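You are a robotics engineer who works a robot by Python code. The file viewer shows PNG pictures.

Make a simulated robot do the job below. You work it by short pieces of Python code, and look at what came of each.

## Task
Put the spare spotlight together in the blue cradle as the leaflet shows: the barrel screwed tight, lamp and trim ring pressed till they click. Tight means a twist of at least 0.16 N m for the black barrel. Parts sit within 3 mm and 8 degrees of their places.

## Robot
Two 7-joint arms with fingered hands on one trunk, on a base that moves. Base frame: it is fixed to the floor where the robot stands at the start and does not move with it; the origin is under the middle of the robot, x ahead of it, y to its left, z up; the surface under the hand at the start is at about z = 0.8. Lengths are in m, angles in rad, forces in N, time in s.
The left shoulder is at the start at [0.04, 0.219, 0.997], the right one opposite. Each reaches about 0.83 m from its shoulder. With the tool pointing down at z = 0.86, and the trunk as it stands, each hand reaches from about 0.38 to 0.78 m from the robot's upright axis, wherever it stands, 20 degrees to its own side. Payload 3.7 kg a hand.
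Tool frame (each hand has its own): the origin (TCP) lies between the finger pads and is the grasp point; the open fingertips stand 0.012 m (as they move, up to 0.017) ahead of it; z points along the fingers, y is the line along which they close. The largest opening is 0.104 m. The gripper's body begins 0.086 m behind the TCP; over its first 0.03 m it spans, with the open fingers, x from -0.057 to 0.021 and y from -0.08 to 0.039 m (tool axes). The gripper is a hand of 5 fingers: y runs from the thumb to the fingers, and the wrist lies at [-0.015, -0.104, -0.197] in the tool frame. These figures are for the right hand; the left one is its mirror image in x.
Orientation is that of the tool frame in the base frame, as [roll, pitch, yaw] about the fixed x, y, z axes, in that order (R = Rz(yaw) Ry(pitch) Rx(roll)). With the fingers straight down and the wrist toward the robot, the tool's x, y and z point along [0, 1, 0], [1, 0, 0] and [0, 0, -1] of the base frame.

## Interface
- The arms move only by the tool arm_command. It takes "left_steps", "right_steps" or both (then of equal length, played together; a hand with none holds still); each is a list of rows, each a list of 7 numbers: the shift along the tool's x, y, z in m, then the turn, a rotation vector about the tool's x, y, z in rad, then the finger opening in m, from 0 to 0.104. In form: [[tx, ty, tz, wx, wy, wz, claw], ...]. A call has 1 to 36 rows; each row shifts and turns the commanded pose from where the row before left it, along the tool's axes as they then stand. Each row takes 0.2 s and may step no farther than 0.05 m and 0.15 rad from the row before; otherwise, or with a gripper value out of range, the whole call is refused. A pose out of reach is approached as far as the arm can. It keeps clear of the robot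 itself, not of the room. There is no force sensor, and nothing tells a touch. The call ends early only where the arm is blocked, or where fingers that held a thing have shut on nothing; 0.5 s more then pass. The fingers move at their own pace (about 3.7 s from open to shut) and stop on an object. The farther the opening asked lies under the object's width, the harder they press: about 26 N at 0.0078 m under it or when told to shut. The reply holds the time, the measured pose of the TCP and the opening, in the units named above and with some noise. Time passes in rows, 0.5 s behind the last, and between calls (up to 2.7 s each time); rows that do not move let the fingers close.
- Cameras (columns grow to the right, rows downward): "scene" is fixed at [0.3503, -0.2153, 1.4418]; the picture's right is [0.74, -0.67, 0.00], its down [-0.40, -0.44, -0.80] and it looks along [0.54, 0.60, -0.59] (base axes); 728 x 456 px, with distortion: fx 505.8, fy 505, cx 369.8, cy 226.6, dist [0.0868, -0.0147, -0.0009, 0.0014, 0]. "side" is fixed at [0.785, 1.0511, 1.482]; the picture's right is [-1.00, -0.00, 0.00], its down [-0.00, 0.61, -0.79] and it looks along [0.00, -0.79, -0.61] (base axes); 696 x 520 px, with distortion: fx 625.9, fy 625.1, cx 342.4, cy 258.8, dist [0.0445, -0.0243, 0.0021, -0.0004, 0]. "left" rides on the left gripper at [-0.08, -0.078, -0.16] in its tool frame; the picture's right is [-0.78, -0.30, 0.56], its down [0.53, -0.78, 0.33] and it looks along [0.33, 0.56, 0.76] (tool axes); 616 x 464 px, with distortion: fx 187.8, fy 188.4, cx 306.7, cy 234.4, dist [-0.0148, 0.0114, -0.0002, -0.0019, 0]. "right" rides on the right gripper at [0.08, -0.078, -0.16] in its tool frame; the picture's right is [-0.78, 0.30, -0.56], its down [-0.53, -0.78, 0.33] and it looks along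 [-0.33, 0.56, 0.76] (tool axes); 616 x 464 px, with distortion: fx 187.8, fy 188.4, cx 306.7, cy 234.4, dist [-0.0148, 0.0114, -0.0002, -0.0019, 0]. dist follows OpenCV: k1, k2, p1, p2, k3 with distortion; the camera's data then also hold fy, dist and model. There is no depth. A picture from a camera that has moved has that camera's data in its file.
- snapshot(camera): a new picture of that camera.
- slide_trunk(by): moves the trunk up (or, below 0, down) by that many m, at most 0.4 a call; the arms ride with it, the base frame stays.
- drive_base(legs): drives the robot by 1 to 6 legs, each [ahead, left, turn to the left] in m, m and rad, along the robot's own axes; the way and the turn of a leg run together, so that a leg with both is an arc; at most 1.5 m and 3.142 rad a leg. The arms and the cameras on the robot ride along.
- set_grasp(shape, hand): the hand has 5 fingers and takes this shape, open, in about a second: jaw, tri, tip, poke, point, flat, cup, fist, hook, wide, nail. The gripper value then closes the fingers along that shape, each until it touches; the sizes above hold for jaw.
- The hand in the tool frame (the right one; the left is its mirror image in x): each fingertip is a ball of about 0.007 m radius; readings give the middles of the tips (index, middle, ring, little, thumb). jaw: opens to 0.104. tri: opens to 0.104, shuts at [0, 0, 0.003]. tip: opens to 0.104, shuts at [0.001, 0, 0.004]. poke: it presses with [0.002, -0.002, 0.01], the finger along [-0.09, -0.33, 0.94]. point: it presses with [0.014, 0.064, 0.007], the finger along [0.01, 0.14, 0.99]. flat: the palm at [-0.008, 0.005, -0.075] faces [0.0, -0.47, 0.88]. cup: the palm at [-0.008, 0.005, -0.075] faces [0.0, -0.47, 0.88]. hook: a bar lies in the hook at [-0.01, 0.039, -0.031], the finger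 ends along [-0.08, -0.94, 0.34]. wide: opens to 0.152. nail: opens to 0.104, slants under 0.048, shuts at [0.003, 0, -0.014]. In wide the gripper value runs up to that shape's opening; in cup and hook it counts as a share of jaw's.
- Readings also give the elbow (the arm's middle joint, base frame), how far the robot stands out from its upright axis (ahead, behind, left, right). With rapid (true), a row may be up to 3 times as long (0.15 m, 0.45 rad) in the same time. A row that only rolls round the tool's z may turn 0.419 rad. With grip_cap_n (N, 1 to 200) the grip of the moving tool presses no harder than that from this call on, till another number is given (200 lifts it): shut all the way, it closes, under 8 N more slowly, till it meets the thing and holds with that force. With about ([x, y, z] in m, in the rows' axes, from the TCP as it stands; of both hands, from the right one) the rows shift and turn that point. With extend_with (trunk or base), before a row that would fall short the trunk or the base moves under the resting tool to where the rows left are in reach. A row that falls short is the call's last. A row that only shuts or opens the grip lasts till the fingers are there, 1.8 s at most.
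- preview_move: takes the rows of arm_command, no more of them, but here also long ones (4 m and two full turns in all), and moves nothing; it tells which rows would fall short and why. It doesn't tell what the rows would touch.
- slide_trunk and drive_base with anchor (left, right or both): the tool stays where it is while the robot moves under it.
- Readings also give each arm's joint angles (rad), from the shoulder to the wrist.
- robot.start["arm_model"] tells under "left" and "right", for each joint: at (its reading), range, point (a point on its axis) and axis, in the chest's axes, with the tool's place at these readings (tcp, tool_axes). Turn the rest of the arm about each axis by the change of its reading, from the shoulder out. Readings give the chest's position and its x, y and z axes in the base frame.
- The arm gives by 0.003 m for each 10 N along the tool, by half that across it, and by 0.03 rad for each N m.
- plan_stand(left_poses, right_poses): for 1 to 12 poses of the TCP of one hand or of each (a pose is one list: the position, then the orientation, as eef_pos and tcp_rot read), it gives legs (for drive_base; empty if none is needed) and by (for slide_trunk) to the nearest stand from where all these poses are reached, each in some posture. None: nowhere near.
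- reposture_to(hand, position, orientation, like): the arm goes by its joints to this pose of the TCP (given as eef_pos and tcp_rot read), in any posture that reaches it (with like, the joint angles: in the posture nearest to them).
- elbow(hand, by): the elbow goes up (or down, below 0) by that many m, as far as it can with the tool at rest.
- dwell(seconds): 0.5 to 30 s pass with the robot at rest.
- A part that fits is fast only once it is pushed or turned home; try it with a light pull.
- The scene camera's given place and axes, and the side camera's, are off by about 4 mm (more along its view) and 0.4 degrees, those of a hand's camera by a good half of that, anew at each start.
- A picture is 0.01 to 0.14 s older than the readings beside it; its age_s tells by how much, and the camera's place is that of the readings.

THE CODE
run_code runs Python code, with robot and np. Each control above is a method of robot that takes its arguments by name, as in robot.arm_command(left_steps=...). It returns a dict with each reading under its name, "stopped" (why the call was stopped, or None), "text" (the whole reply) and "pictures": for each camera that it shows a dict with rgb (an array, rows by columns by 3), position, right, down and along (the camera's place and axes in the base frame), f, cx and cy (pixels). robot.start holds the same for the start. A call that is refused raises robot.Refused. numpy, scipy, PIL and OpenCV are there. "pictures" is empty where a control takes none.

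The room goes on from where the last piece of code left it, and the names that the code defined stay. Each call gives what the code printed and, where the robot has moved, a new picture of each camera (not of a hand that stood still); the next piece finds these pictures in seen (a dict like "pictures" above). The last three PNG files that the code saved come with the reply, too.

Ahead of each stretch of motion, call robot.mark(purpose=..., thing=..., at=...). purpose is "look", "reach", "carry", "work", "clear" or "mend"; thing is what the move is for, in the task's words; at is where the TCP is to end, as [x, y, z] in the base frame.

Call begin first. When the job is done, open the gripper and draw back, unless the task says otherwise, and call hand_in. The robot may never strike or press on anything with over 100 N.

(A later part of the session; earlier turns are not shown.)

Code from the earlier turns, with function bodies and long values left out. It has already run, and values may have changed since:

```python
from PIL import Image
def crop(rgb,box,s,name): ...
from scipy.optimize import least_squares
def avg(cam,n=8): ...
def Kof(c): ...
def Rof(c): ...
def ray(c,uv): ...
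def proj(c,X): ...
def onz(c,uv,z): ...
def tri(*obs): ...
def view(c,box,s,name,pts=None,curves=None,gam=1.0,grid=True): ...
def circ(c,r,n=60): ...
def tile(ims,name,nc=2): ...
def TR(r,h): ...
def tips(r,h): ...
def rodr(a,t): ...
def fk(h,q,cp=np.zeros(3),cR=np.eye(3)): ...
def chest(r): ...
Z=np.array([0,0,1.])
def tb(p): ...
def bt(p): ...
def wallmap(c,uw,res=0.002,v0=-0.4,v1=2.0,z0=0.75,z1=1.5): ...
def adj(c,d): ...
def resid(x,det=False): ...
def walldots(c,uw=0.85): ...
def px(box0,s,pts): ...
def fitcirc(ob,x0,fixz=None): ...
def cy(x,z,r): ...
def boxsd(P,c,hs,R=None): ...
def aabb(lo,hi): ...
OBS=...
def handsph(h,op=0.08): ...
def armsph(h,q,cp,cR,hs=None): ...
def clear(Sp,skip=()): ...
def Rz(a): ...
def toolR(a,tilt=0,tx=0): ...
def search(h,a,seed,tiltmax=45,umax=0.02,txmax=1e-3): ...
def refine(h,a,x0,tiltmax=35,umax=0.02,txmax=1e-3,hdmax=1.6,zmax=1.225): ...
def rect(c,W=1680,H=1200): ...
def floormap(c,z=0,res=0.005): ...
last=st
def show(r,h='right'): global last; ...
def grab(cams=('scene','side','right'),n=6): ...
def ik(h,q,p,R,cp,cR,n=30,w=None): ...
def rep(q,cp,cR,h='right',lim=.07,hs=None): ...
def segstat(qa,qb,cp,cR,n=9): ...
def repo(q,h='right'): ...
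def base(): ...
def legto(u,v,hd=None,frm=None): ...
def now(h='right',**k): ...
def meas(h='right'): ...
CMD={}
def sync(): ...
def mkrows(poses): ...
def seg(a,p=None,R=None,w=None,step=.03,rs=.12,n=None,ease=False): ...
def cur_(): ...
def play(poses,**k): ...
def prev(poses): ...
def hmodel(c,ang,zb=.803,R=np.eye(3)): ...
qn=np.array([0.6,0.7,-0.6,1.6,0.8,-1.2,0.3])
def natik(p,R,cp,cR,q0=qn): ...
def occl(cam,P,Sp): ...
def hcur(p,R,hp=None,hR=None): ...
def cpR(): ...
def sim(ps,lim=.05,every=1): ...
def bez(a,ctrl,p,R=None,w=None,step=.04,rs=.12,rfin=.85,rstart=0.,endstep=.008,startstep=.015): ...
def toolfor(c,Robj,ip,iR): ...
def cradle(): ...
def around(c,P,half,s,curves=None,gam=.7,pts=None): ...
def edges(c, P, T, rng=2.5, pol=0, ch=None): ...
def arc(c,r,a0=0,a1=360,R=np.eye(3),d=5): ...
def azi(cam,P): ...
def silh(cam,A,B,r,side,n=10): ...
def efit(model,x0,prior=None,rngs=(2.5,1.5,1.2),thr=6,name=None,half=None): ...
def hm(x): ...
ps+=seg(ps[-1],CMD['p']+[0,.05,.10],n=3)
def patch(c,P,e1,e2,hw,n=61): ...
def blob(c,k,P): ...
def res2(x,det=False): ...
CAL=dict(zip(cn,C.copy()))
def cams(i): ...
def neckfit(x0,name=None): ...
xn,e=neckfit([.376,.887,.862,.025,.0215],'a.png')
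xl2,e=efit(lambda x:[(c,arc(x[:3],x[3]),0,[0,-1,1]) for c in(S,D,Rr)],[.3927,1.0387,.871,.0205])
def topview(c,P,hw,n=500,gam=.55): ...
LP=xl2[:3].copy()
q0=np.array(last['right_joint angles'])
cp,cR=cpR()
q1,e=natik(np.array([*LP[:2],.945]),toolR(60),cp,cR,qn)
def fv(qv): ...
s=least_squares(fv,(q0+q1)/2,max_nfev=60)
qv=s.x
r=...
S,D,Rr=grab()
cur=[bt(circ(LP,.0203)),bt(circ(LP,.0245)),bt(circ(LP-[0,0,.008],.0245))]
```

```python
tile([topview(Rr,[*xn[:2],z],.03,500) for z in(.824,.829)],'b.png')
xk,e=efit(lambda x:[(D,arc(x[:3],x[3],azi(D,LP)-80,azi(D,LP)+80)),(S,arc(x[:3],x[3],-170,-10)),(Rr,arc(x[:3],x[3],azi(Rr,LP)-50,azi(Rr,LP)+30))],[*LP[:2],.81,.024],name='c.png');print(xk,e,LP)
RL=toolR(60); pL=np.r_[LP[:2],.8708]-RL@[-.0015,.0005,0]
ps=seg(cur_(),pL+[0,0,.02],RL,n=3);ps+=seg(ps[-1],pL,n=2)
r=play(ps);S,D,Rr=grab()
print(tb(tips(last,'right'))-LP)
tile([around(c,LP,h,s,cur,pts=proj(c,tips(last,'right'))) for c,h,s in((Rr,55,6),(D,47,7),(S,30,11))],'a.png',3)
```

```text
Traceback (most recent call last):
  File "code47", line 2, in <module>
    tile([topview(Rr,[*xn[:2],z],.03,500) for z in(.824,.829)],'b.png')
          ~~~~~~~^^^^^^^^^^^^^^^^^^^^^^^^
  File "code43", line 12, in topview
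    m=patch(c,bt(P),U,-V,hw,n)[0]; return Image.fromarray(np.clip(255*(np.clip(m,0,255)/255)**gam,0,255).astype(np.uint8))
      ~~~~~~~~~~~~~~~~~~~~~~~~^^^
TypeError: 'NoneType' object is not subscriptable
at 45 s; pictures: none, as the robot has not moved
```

```python
tile([topview(Rr,[*xn[:2],z],.02,500) for z in(.824,.829)],'b.png')
xk,e=efit(lambda x:[(D,arc(x[:3],x[3],azi(D,LP)-80,azi(D,LP)+80)),(S,arc(x[:3],x[3],-170,-10)),(Rr,arc(x[:3],x[3],azi(Rr,LP)-50,azi(Rr,LP)+30))],[*LP[:2],.81,.024]);print(xk,e,LP)
RL=toolR(60); pL=np.r_[LP[:2],.8708]-RL@[-.0015,.0005,0]
ps=seg(cur_(),pL+[0,0,.02],RL,n=3);ps+=seg(ps[-1],pL,n=2)
r=play(ps);S,D,Rr=grab()
print(tb(tips(last,'right'))-LP)
tile([around(c,LP,h,s,cur,pts=proj(c,tips(last,'right'))) for c,h,s in((Rr,55,6),(D,47,7),(S,30,11))],'a.png',3)
```

```text
[0.3942 1.0377 0.8115 0.0234] 0.19393918659847864 [0.3924 1.0386 0.8719]
stopped None t 47.2 | tcp [0.3901 1.0397 0.8726] a 60.1 z [-0.0012 -0.     -1.    ] w 0.0684
 q [0.719, 1.051, -0.909, 1.641, 0.845, -0.915, 0.574] elbow [0.3094 0.6507 1.1015] base [-0.1934  0.761 ] 58.7 chest [-0.1891  0.7664  1.2231]
 meas-cmd mm [-0.7  0.7  1.8] deg [-0.    0.07  0.1 ] ({'table': ('thumb', 0.059), 'lamp': ('fing', 0.001)}, array([0.31 , 0.651, 1.103]))
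["right joints allow a turn about the tool's z of: [2.618, -1.92]"]
[[ 0.0125  0.0395 -0.0026]
 [ 0.0287  0.032  -0.0034]
 [ 0.042   0.0242  0.0009]
 [ 0.0564  0.0175  0.0132]
 [-0.0235 -0.0355 -0.0024]]
at 47 s; pictures: scene, right, side, b.png, a.png
```

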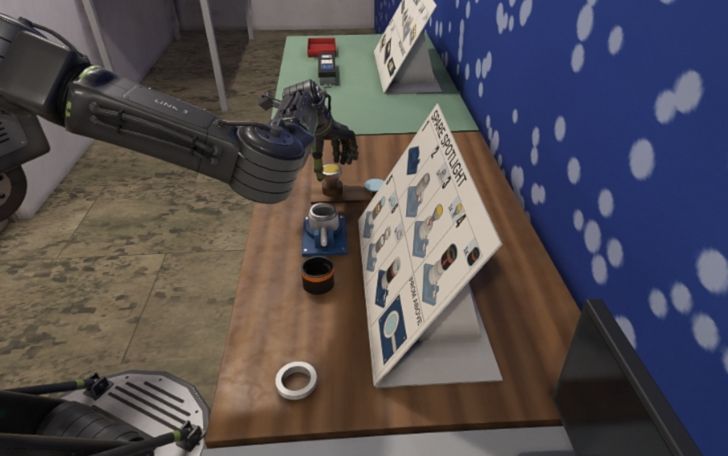

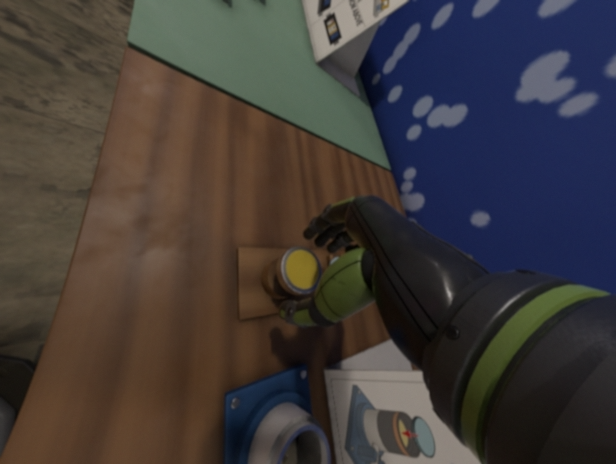

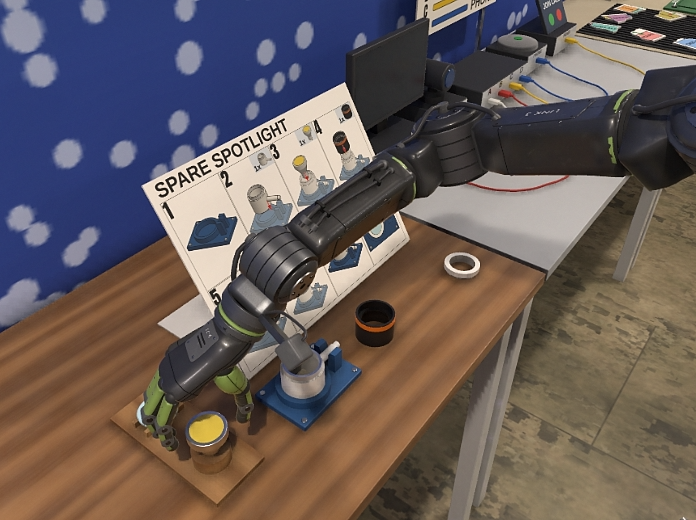

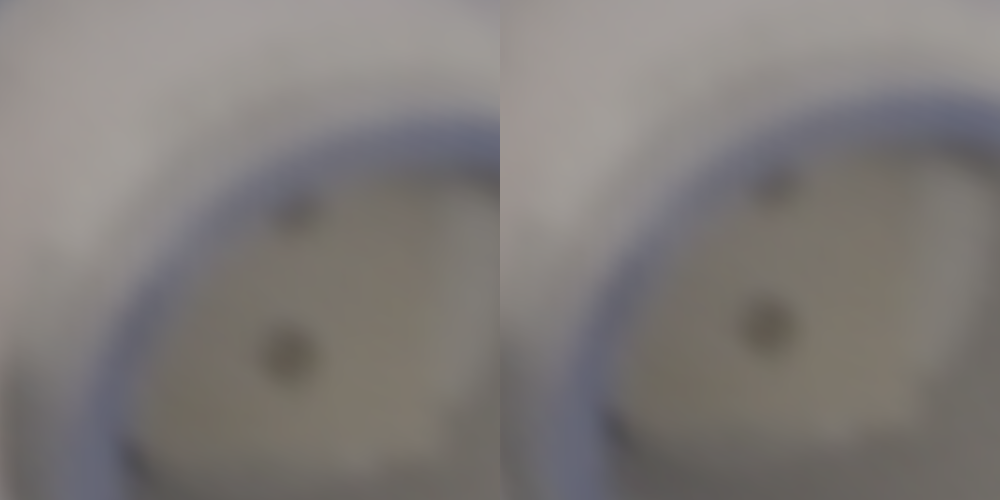

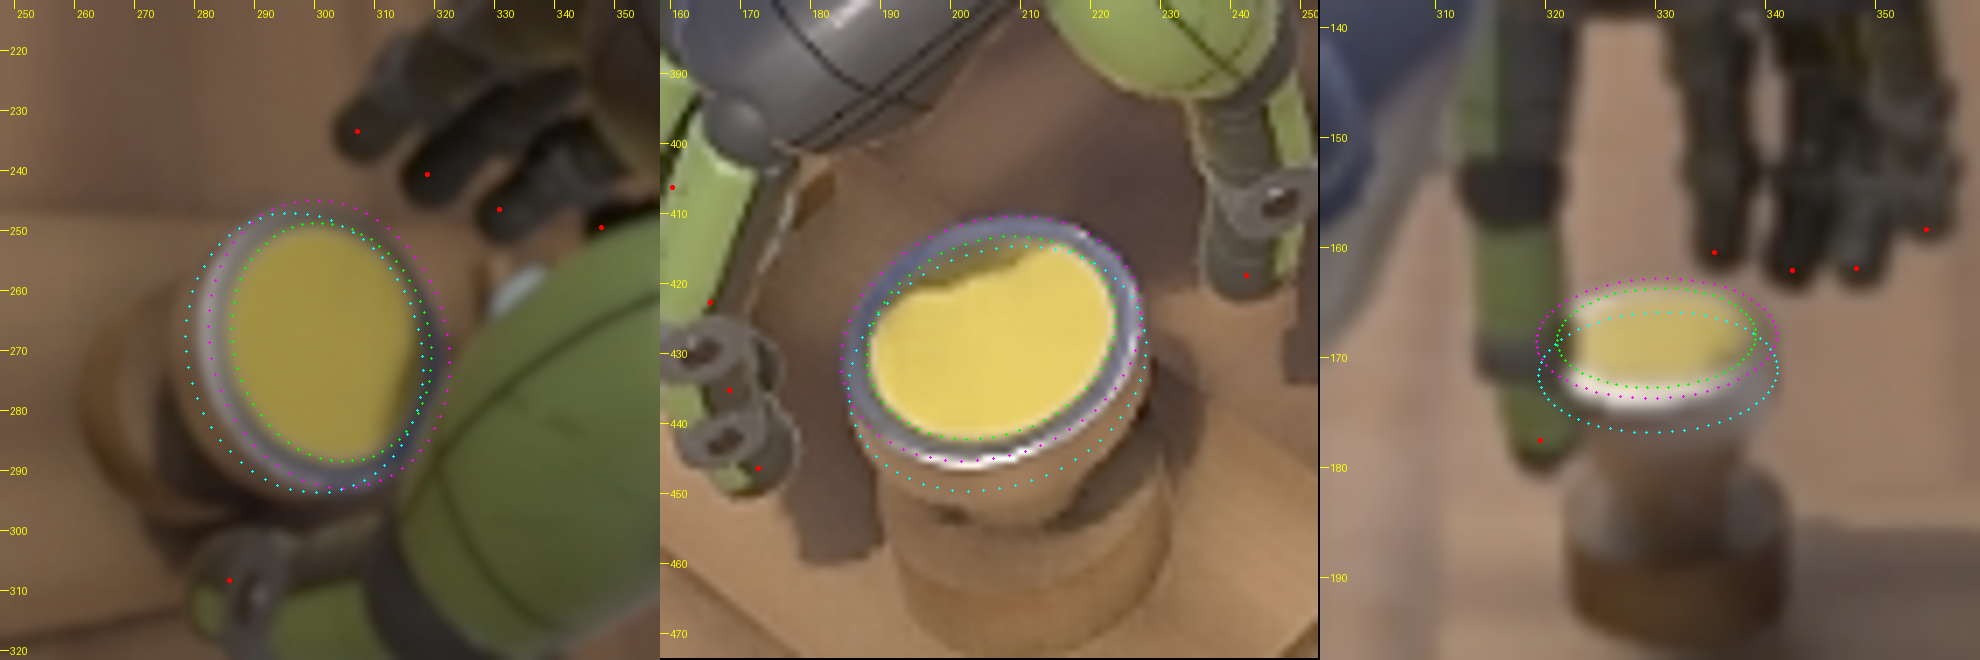

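```python
ps=seg(cur_(),CMD['p']+[.0007,-.0007,-.002],w=.058,n=2);ps+=seg(ps[-1],w=.035,n=1)
r=play(ps);S,D,Rr=grab()
print(tb(tips(last,'right'))-LP,last['right_fingertips'])
tile([around(c,LP,h,s,cur,pts=proj(c,tips(last,'right'))) for c,h,s in((Rr,55,6),(D,47,7),(S,30,11))],'a.png',3)
```

```text
stopped None t 49.2 | tcp [0.3917 1.0395 0.8694] a 60.1 z [ 0.0006 -0.001  -1.    ] w 0.0373
 q [0.717, 1.049, -0.909, 1.634, 0.845, -0.911, 0.569] elbow [0.308  0.6517 1.1033] base [-0.1934  0.761 ] 58.7 chest [-0.1892  0.7664  1.2231]
 meas-cmd mm [0.2 1.3 0.6] deg [-0.06 -0.03  0.1 ] ({'table': ('thumb', 0.057), 'lamp': ('fing', 0.001)}, array([0.31 , 0.652, 1.102]))
["right joints allow a turn about the tool's z of: [2.618, -1.745]"]
[[ 0.0085  0.0289 -0.0061]
 [ 0.0221  0.0192 -0.0067]
 [ 0.0332  0.0054 -0.0026]
 [ 0.0466  0.0002  0.0098]
 [-0.0144 -0.0227 -0.0052]] [[0.006, 0.0288, 0.0036], [-0.0106, 0.0272, 0.0042], [-0.0271, 0.0208, 0.0001], [-0.0413, 0.0229, -0.0123], [0.0002, -0.0273, 0.0027]]
at 49 s; pictures: scene, right, side, a.png
```

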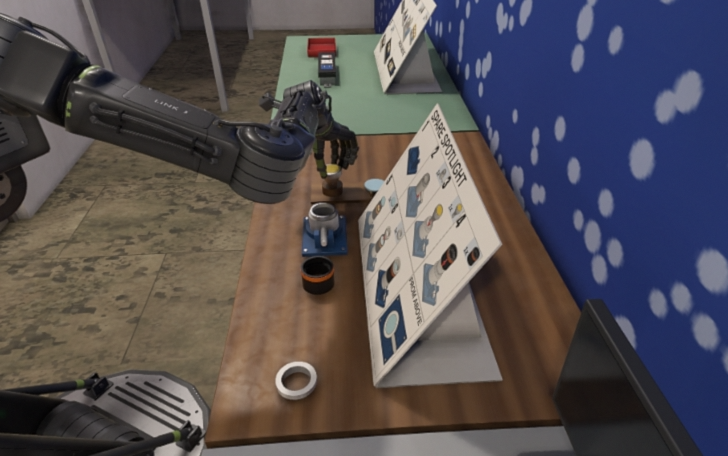

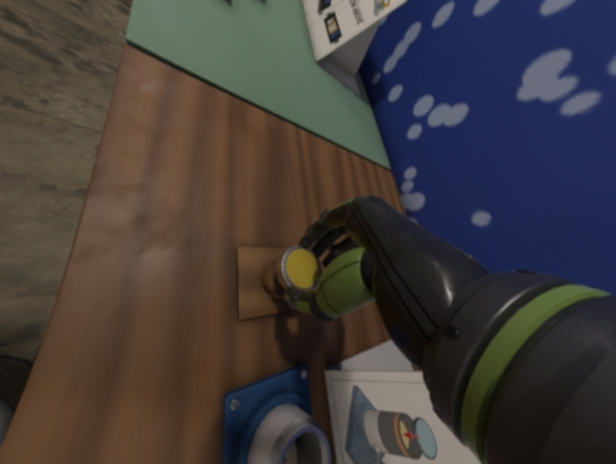

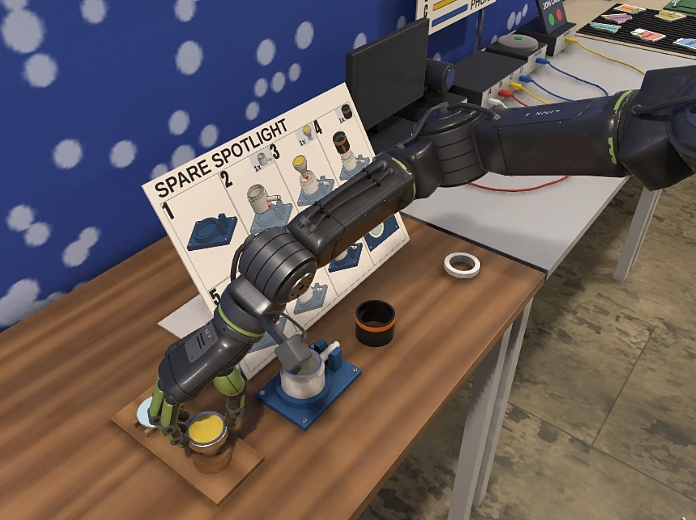

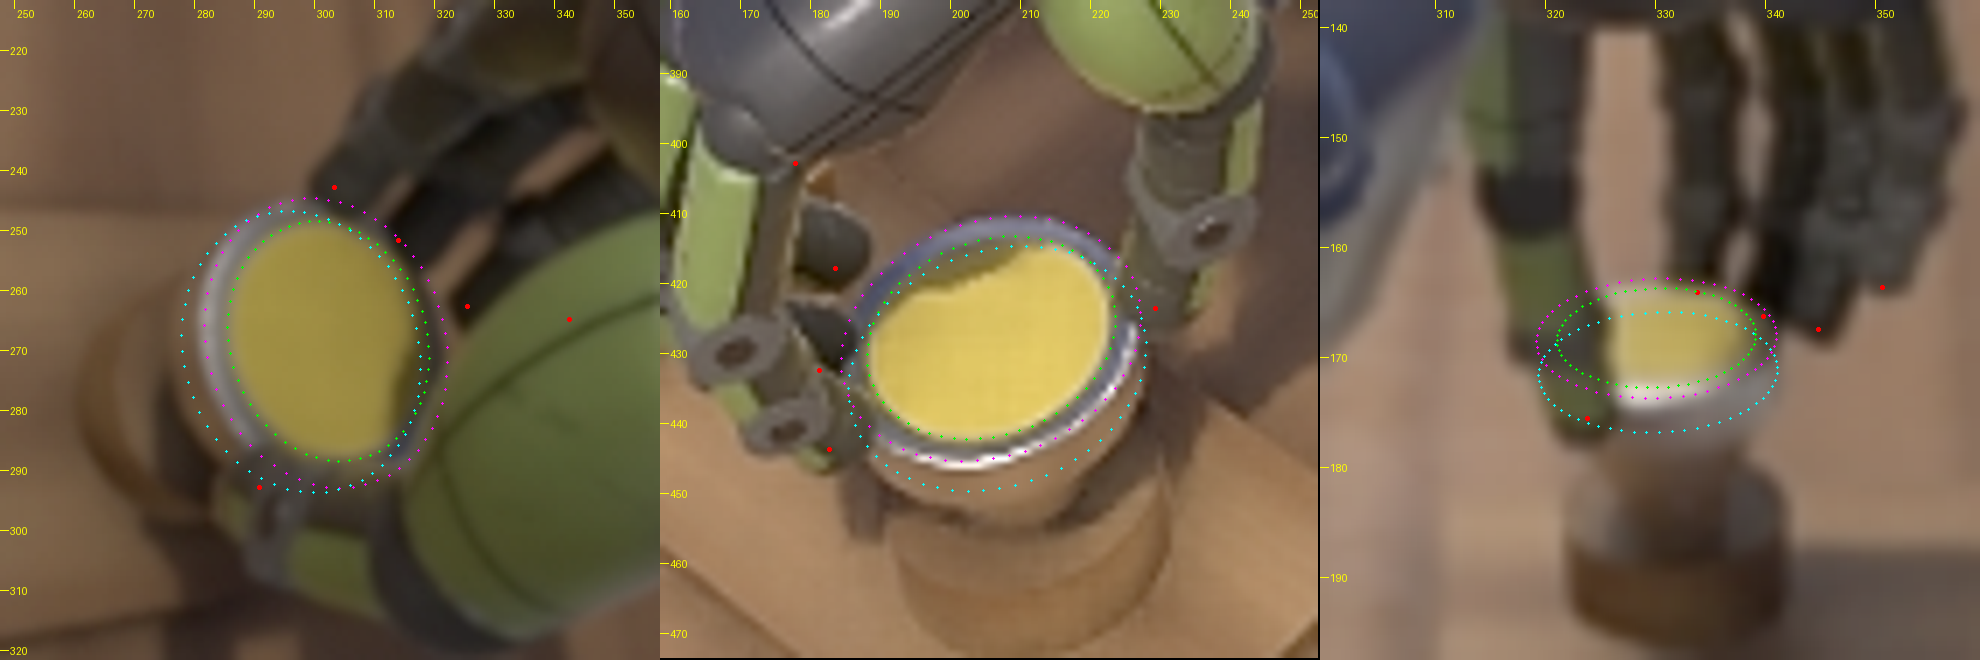

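```python
robot.mark(purpose='carry',thing='lamp',at=bt([*xn[:2],.88]).tolist())
pg,Rg_=meas(); lin_p=Rg_.T@(LP-pg); p0=CMD['p']
ps=seg(cur_(),p0+[0,0,.006],w=.032,n=1);ps+=seg(ps[-1],p0+[0,0,.036],n=2);ps+=seg(ps[-1],p0+[0,-.004,.06],n=1);ps+=seg(ps[-1],p0+[-.003,-.025,.09],n=2)
r=play(ps);S,D,Rr=grab(n=10)
P=meas()[0]+[0,0,-.03]
around(D,P,50,12,gam=.6).save('a.png');around(S,P,30,18,gam=.6).save('b.png');around(Rr,P,50,10,gam=.6).save('c.png')
```

```text
stopped None t 51.0 | tcp [0.3898 1.0144 0.9591] a 60.1 z [-0.0012 -0.     -1.    ] w 0.0378
 q [0.799, 1.196, -0.826, 1.819, 0.993, -1.075, 0.562] elbow [0.3156 0.6232 1.1437] base [-0.1934  0.761 ] 58.7 chest [-0.189   0.7663  1.2231]
 meas-cmd mm [1.3 1.2 0.3] deg [-0.    0.07  0.1 ] ({}, array([0.319, 0.623, 1.142]))
["right joints allow a turn about the tool's z of: [2.793, -2.967]"]
at 51 s; pictures: scene, right, side, a.png, b.png, c.png
```

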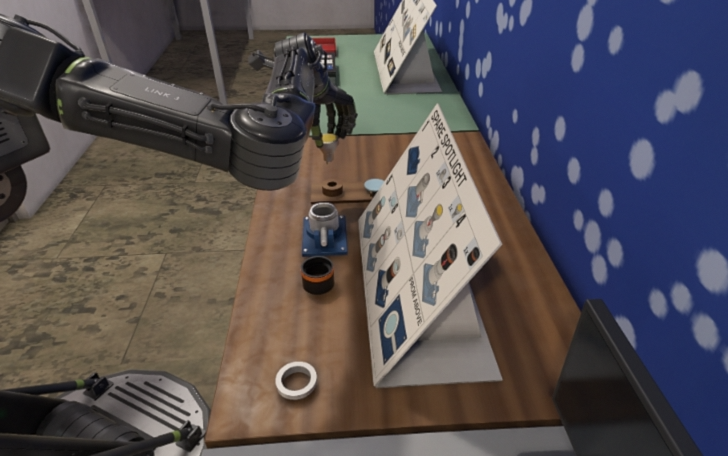

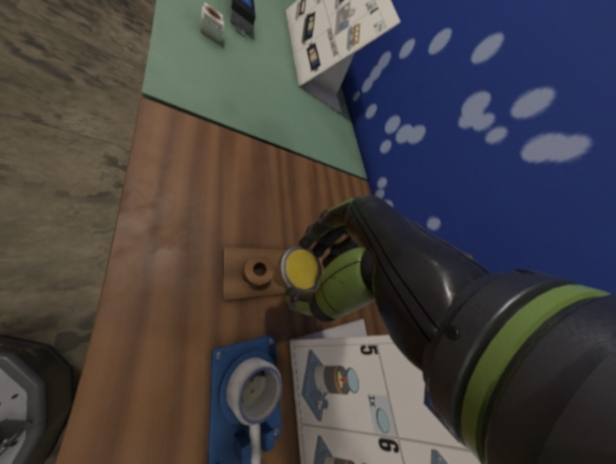

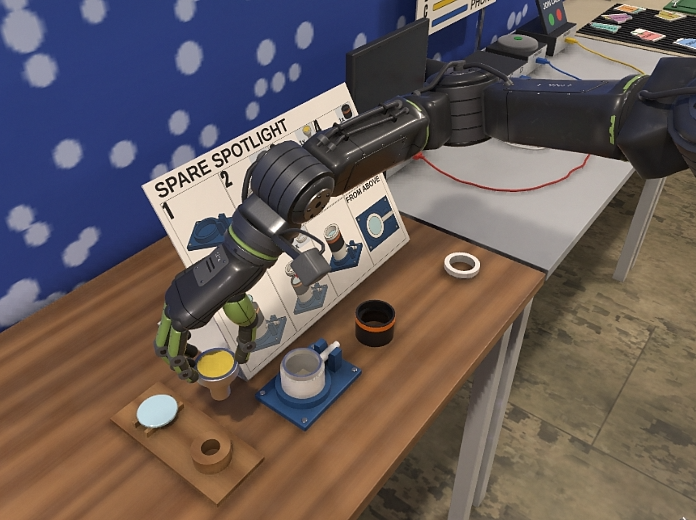

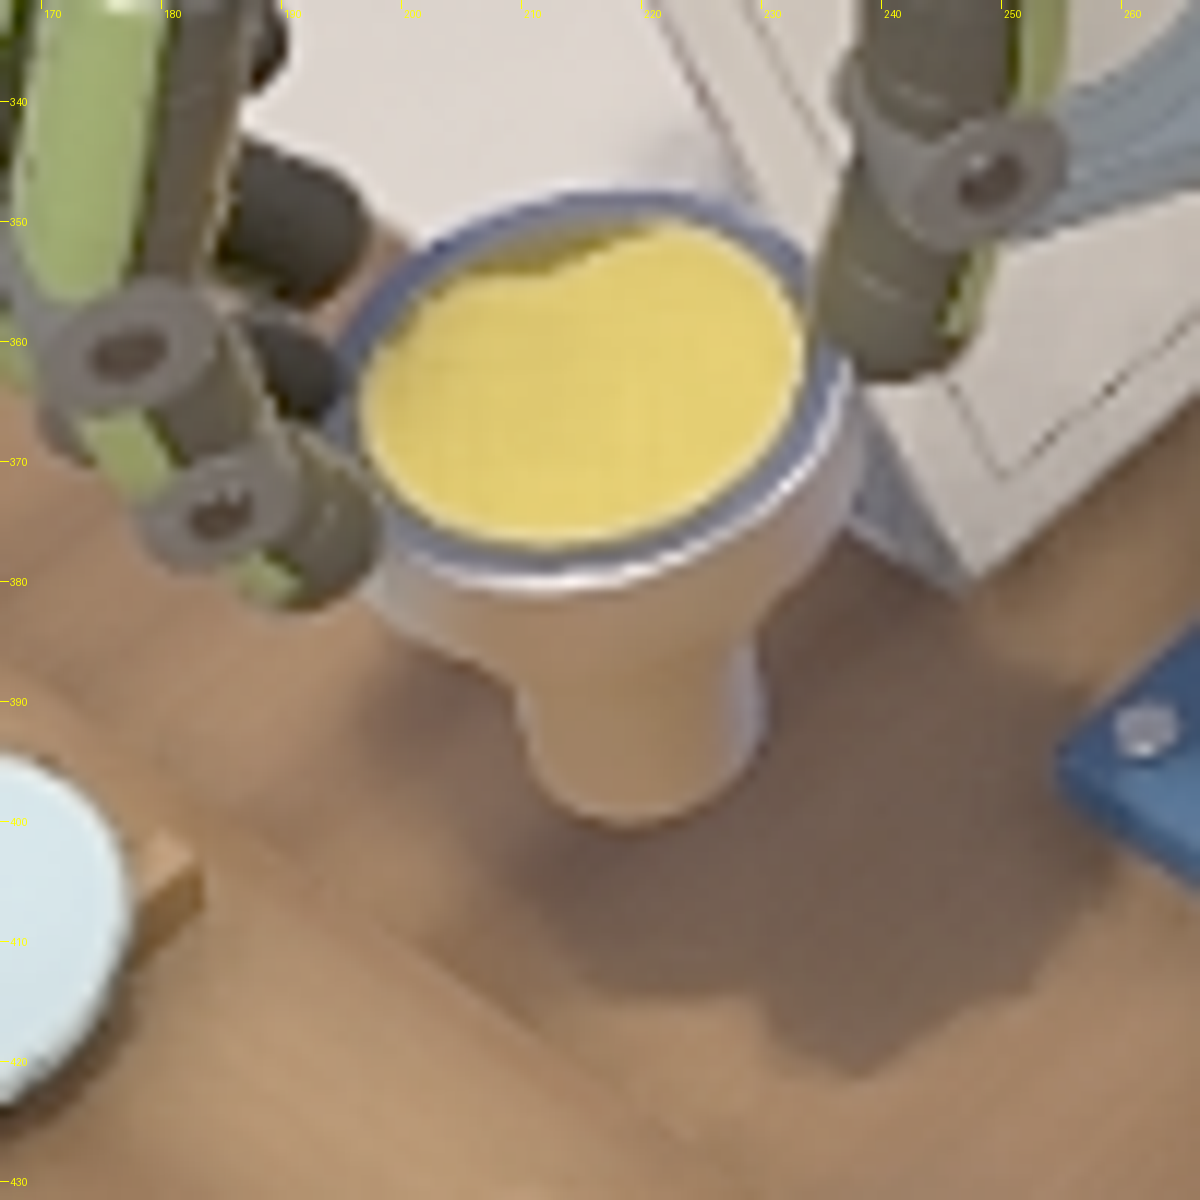

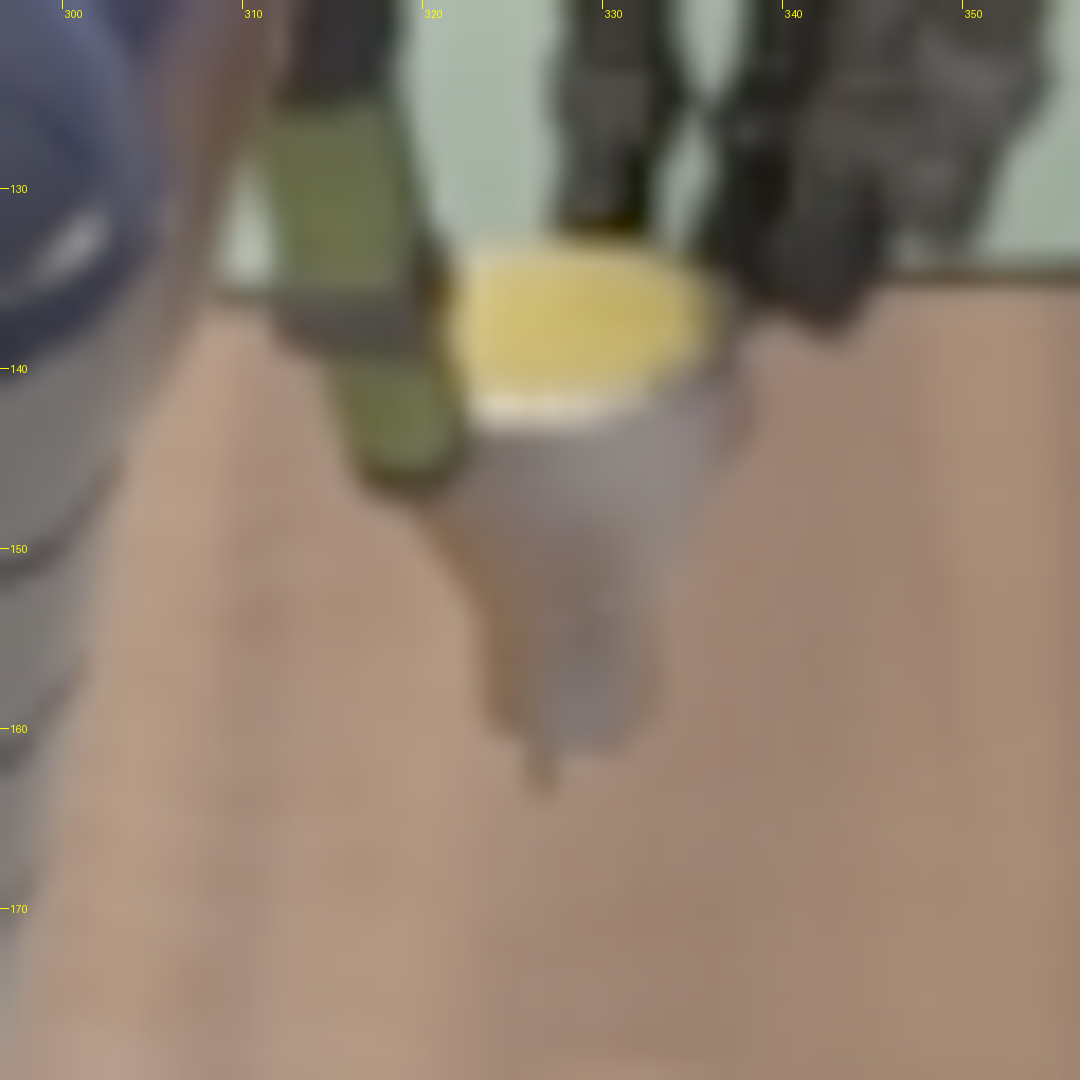

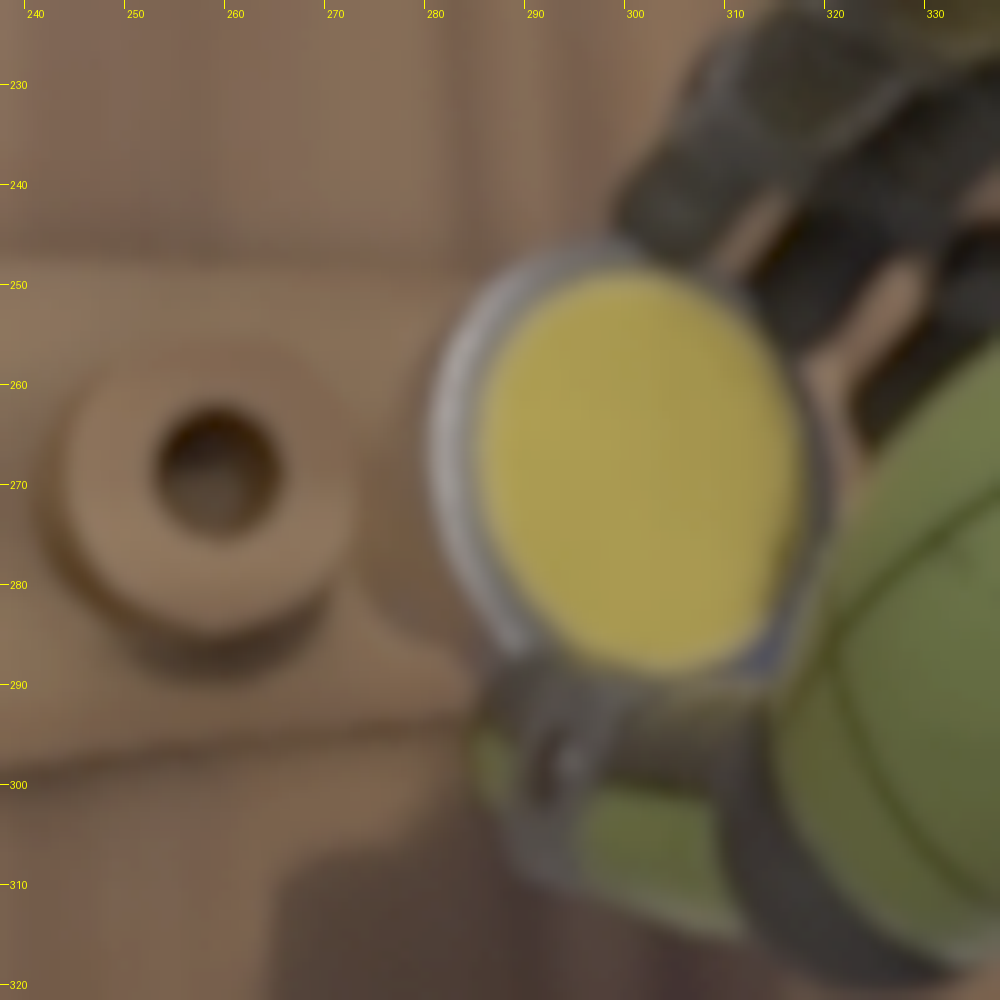

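```python
def lampfit(name=None,guess=(0,0)):
    p,R=meas();t0=p+R@lin_p
    xt,e1=efit(lambda x:[(c,arc(x[:3],x[3]),0,[0,-1,1]) for c in(S,D,Rr)],[*t0,.020],thr=18)
    def m(x):
        b=x[:3];t=xt[:3];u=b+(t-b)*.25
        return [(D,arc(b,x[3],azi(D,b)-80,azi(D,b)+80,d=10))]+[(c,silh(c,b+(t-b)*.03,u,x[3],s,6)) for c in(D,S) for s in(1,-1)]+[(S,arc(b,x[3],-75,-10,d=10))]
    xb,e2=efit(m,[*(xt[:3]+[*guess,-.052]),.011],thr=3,name=name)
    print('top',xt,e1,'vs hand',(xt[:3]-t0)*1000,'base',xb,e2,'axis',(xb[:3]-xt[:3])*1000);return xt[:3],xb[:3]
S=adj(avg('scene',30),CAL['scene'])
lt,lb=lampfit('a.png')
def vplane(c,P,hw,n=500):
    d=tb(c['position'])-P;d/=np.linalg.norm(d);e1=np.cross(Z,d);e1/=np.linalg.norm(e1);e2=np.cross(e1,d)
    m=patch(c,bt(P),bt(e1),bt(e2),hw,n)[0];m=(m-m.min((0,1)))/np.ptp(m,axis=(0,1))*255;m=m.astype(np.uint8).copy()
    m[::4,n//2]=(255,0,0);m[n//2,::4]=(255,0,0);return Image.fromarray(m)
tile([vplane(S,lb,.02),vplane(D,lb,.02)],'b.png');print(azi(S,lb),azi(D,lb))
tile([topview(Rr,[*xn[:2],z],.02,500) for z in(.829,.833)],'c.png')
```

```text
top [0.3885 1.013  0.9612 0.0199] 0.19754982365198817 vs hand [-1.9186 -0.5013 -0.3621] base [0.3902 1.012  0.9106 0.0112] 0.09644437690387467 axis [  1.6807  -1.015  -50.6546]
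-88.89025267396853 143.77861829865657
at 51 s; pictures: a.png, b.png, c.png
```

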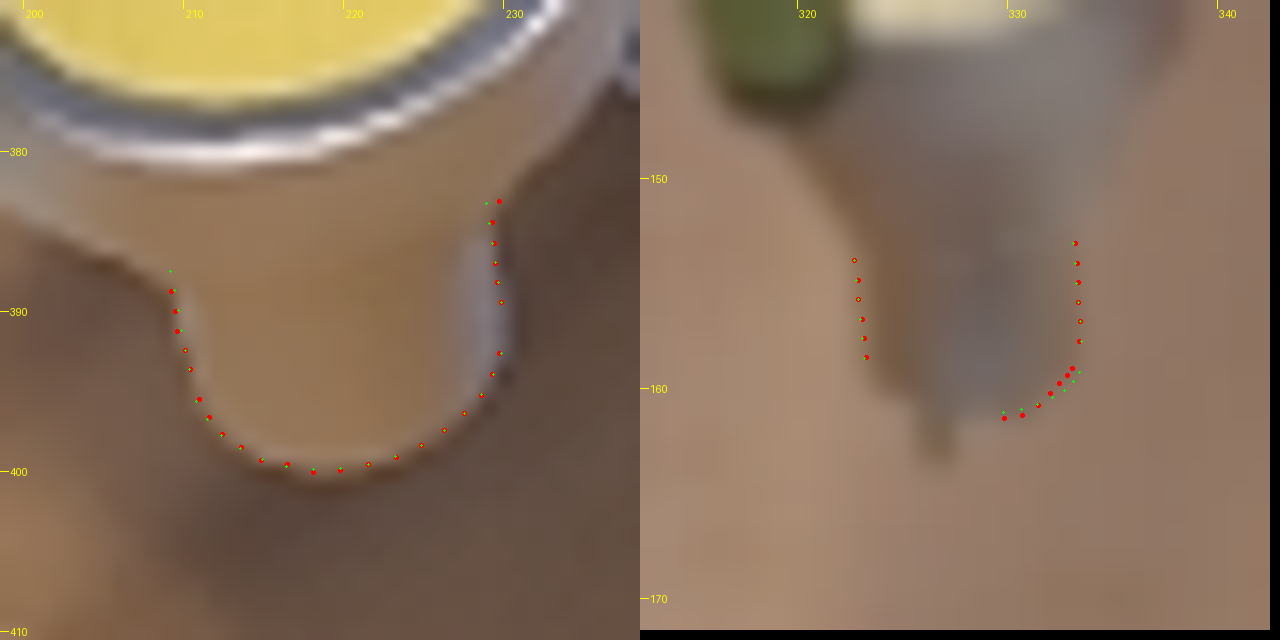

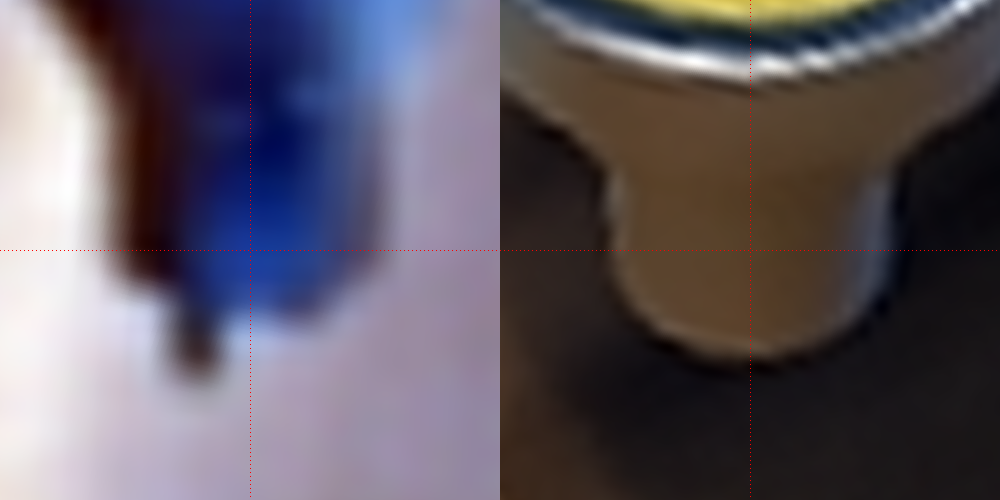

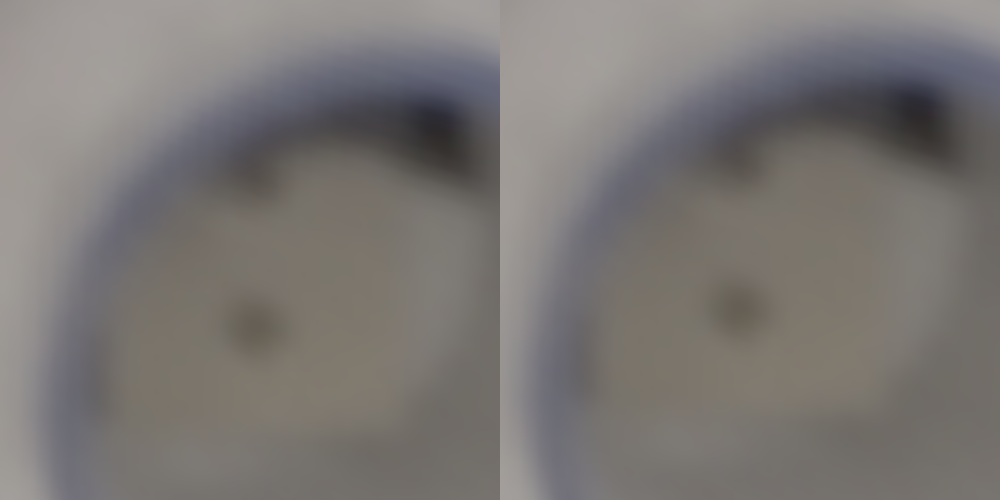

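```python
def align(a,b):
    a=a/np.linalg.norm(a);b=b/np.linalg.norm(b);c=np.cross(a,b);s=np.linalg.norm(c)
    return np.eye(3) if s<1e-9 else rodr(c/s,np.arctan2(s,a@b))
def objmove(P0,P1,dR=np.eye(3)):
    p,R=meas(); return CMD['p']+(np.array(P1)+dR@(p-P0)-p),dR@CMD['R']
sync()
dR=Rz(np.radians(46))@align(lt-lb,Z)
p,R=meas();lin_p=R.T@(lt-p)
pT,RT=objmove(lb,[*xn[:2],.890],dR)
ps=bez(cur_(),[pT+[0,0,.025]],pT,RT,step=.03);print(len(ps));prev(ps)
r=play(ps);S,D,Rr=grab(n=20)
lt,lb=lampfit('a.png');print((lb[:2]-xn[:2])*1000)
tile([vplane(S,lb,.02),vplane(D,lb,.02),around(S,lb,25,10),around(D,lb,35,7)],'b.png')
```

```text
8
every row is in reach
stopped None t 52.8 | tcp [0.3738 0.8901 0.9392] a 105.8 z [-0.0406 -0.0108 -0.9991] w 0.0378
 q [0.559, 1.557, -0.831, 1.723, 2.059, -0.857, -0.904] elbow [0.3006 0.541  1.2133] base [-0.1934  0.761 ] 58.7 chest [-0.1888  0.7656  1.2231]
 meas-cmd mm [-1.4  0.8  0.7] deg [-0.02  0.13 -0.34] ({'asm': ('thumb', 0.062)}, array([0.301, 0.539, 1.214]))
["right joints allow a turn about the tool's z of: [0.524, -2.443]"]
top [0.3752 0.8896 0.9394 0.0202] 0.10557162994068736 vs hand [ 1.2396  1.2991 -1.9459] base [0.3738 0.8895 0.8896 0.0113] 0.12079354313937442 axis [ -1.4067  -0.0869 -49.8073]
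[-1.5406  1.9929]
at 53 s; pictures: scene, right, side, a.png, b.png
```

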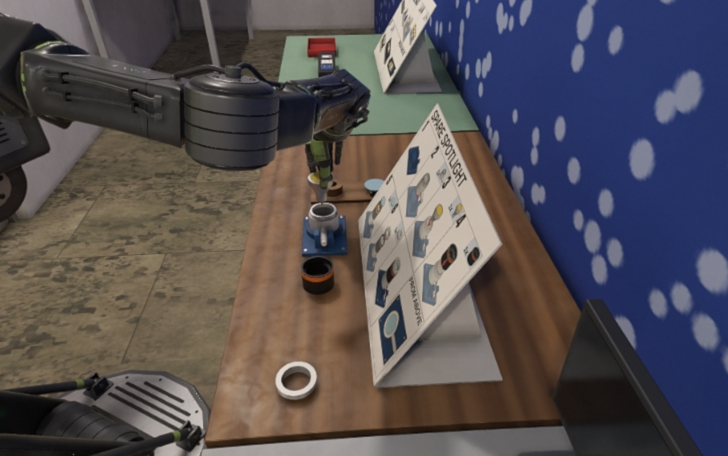

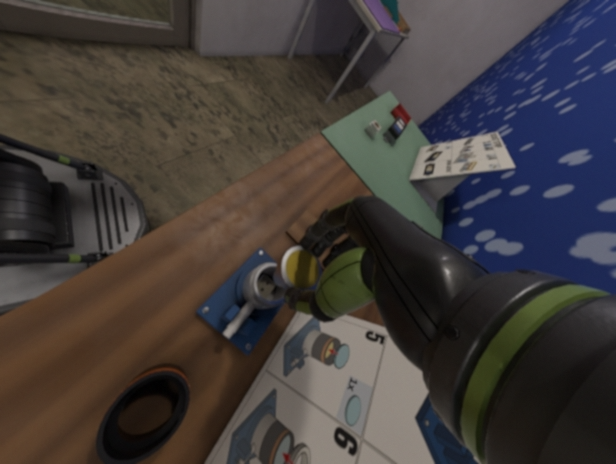

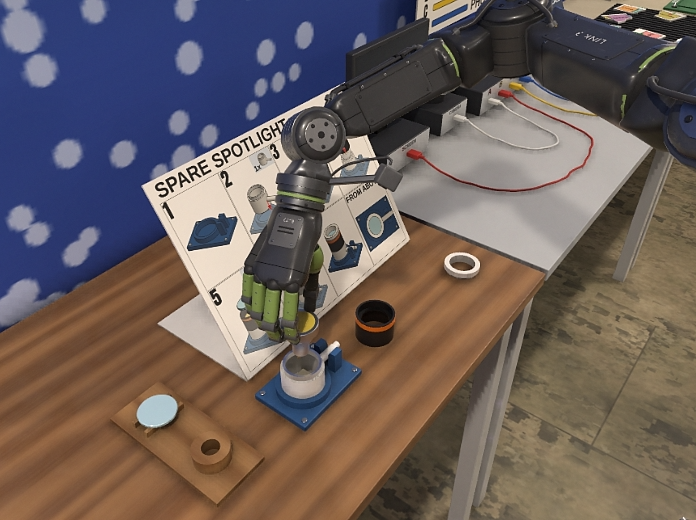

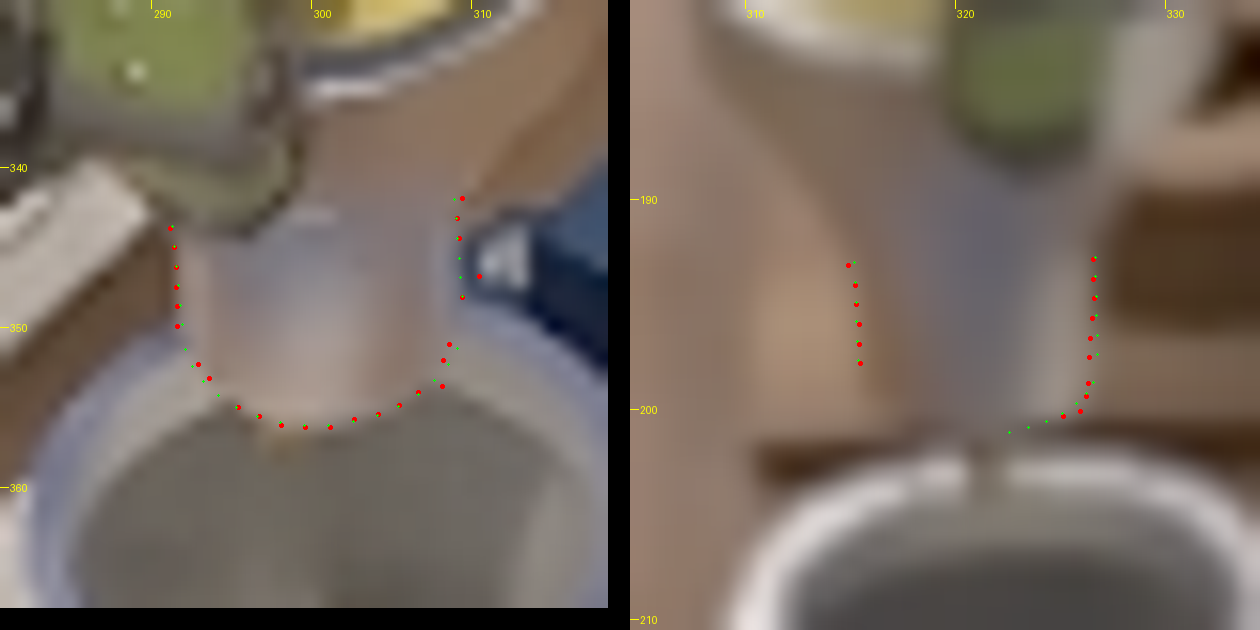

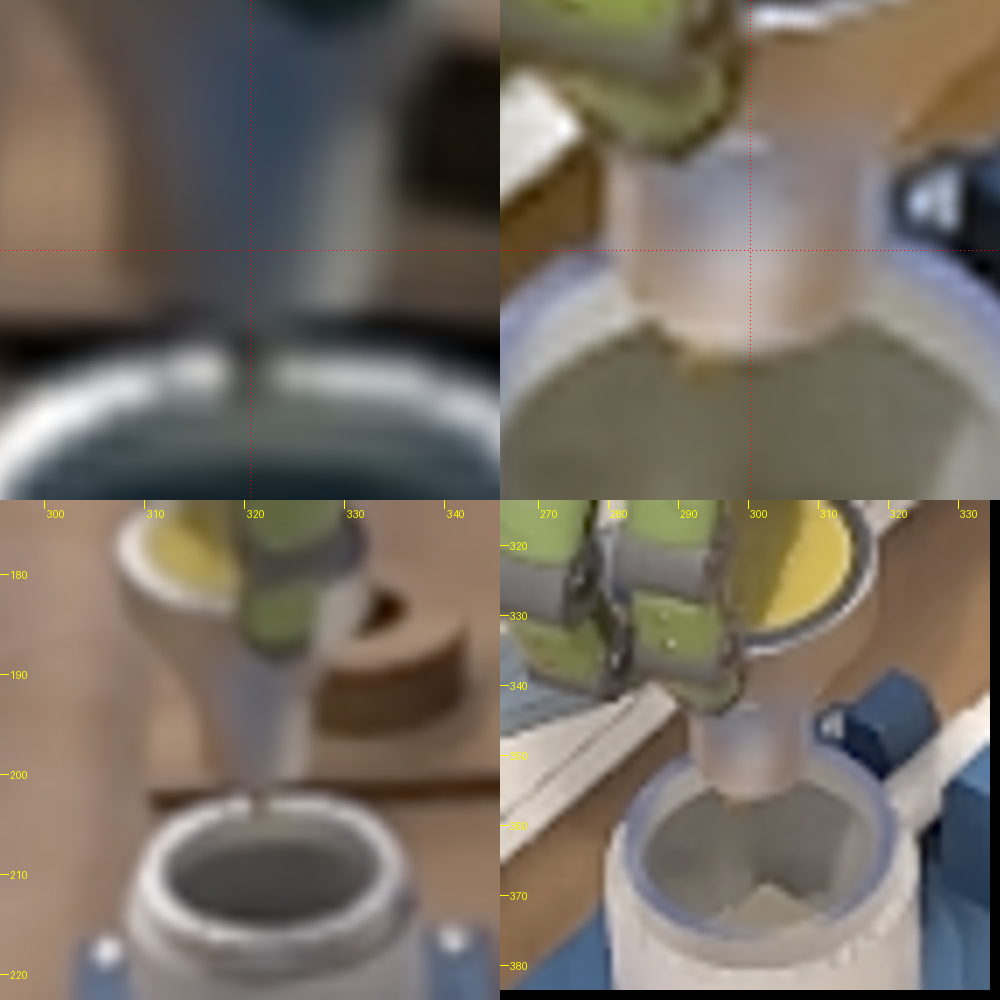

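```python
t=lb+[0,0,.0505]
cur=[bt(circ(t,.020)),bt(circ(t-[0,0,.001],.0245)),bt(circ(lb,.011,30)),bt(np.r_[circ(xn[:3],xn[3]),circ(xn[:3],xn[4]),[[xn[0],xn[1]+s*.006,.8295] for s in(1,-1)]])]
P=lb+[0,0,.01]
tile([around(S,P,30,11,cur),around(D,P,45,8,cur)],'a.png');around(Rr,P,50,11,cur).save('b.png')
```

```text
at 53 s; pictures: a.png, b.png
```

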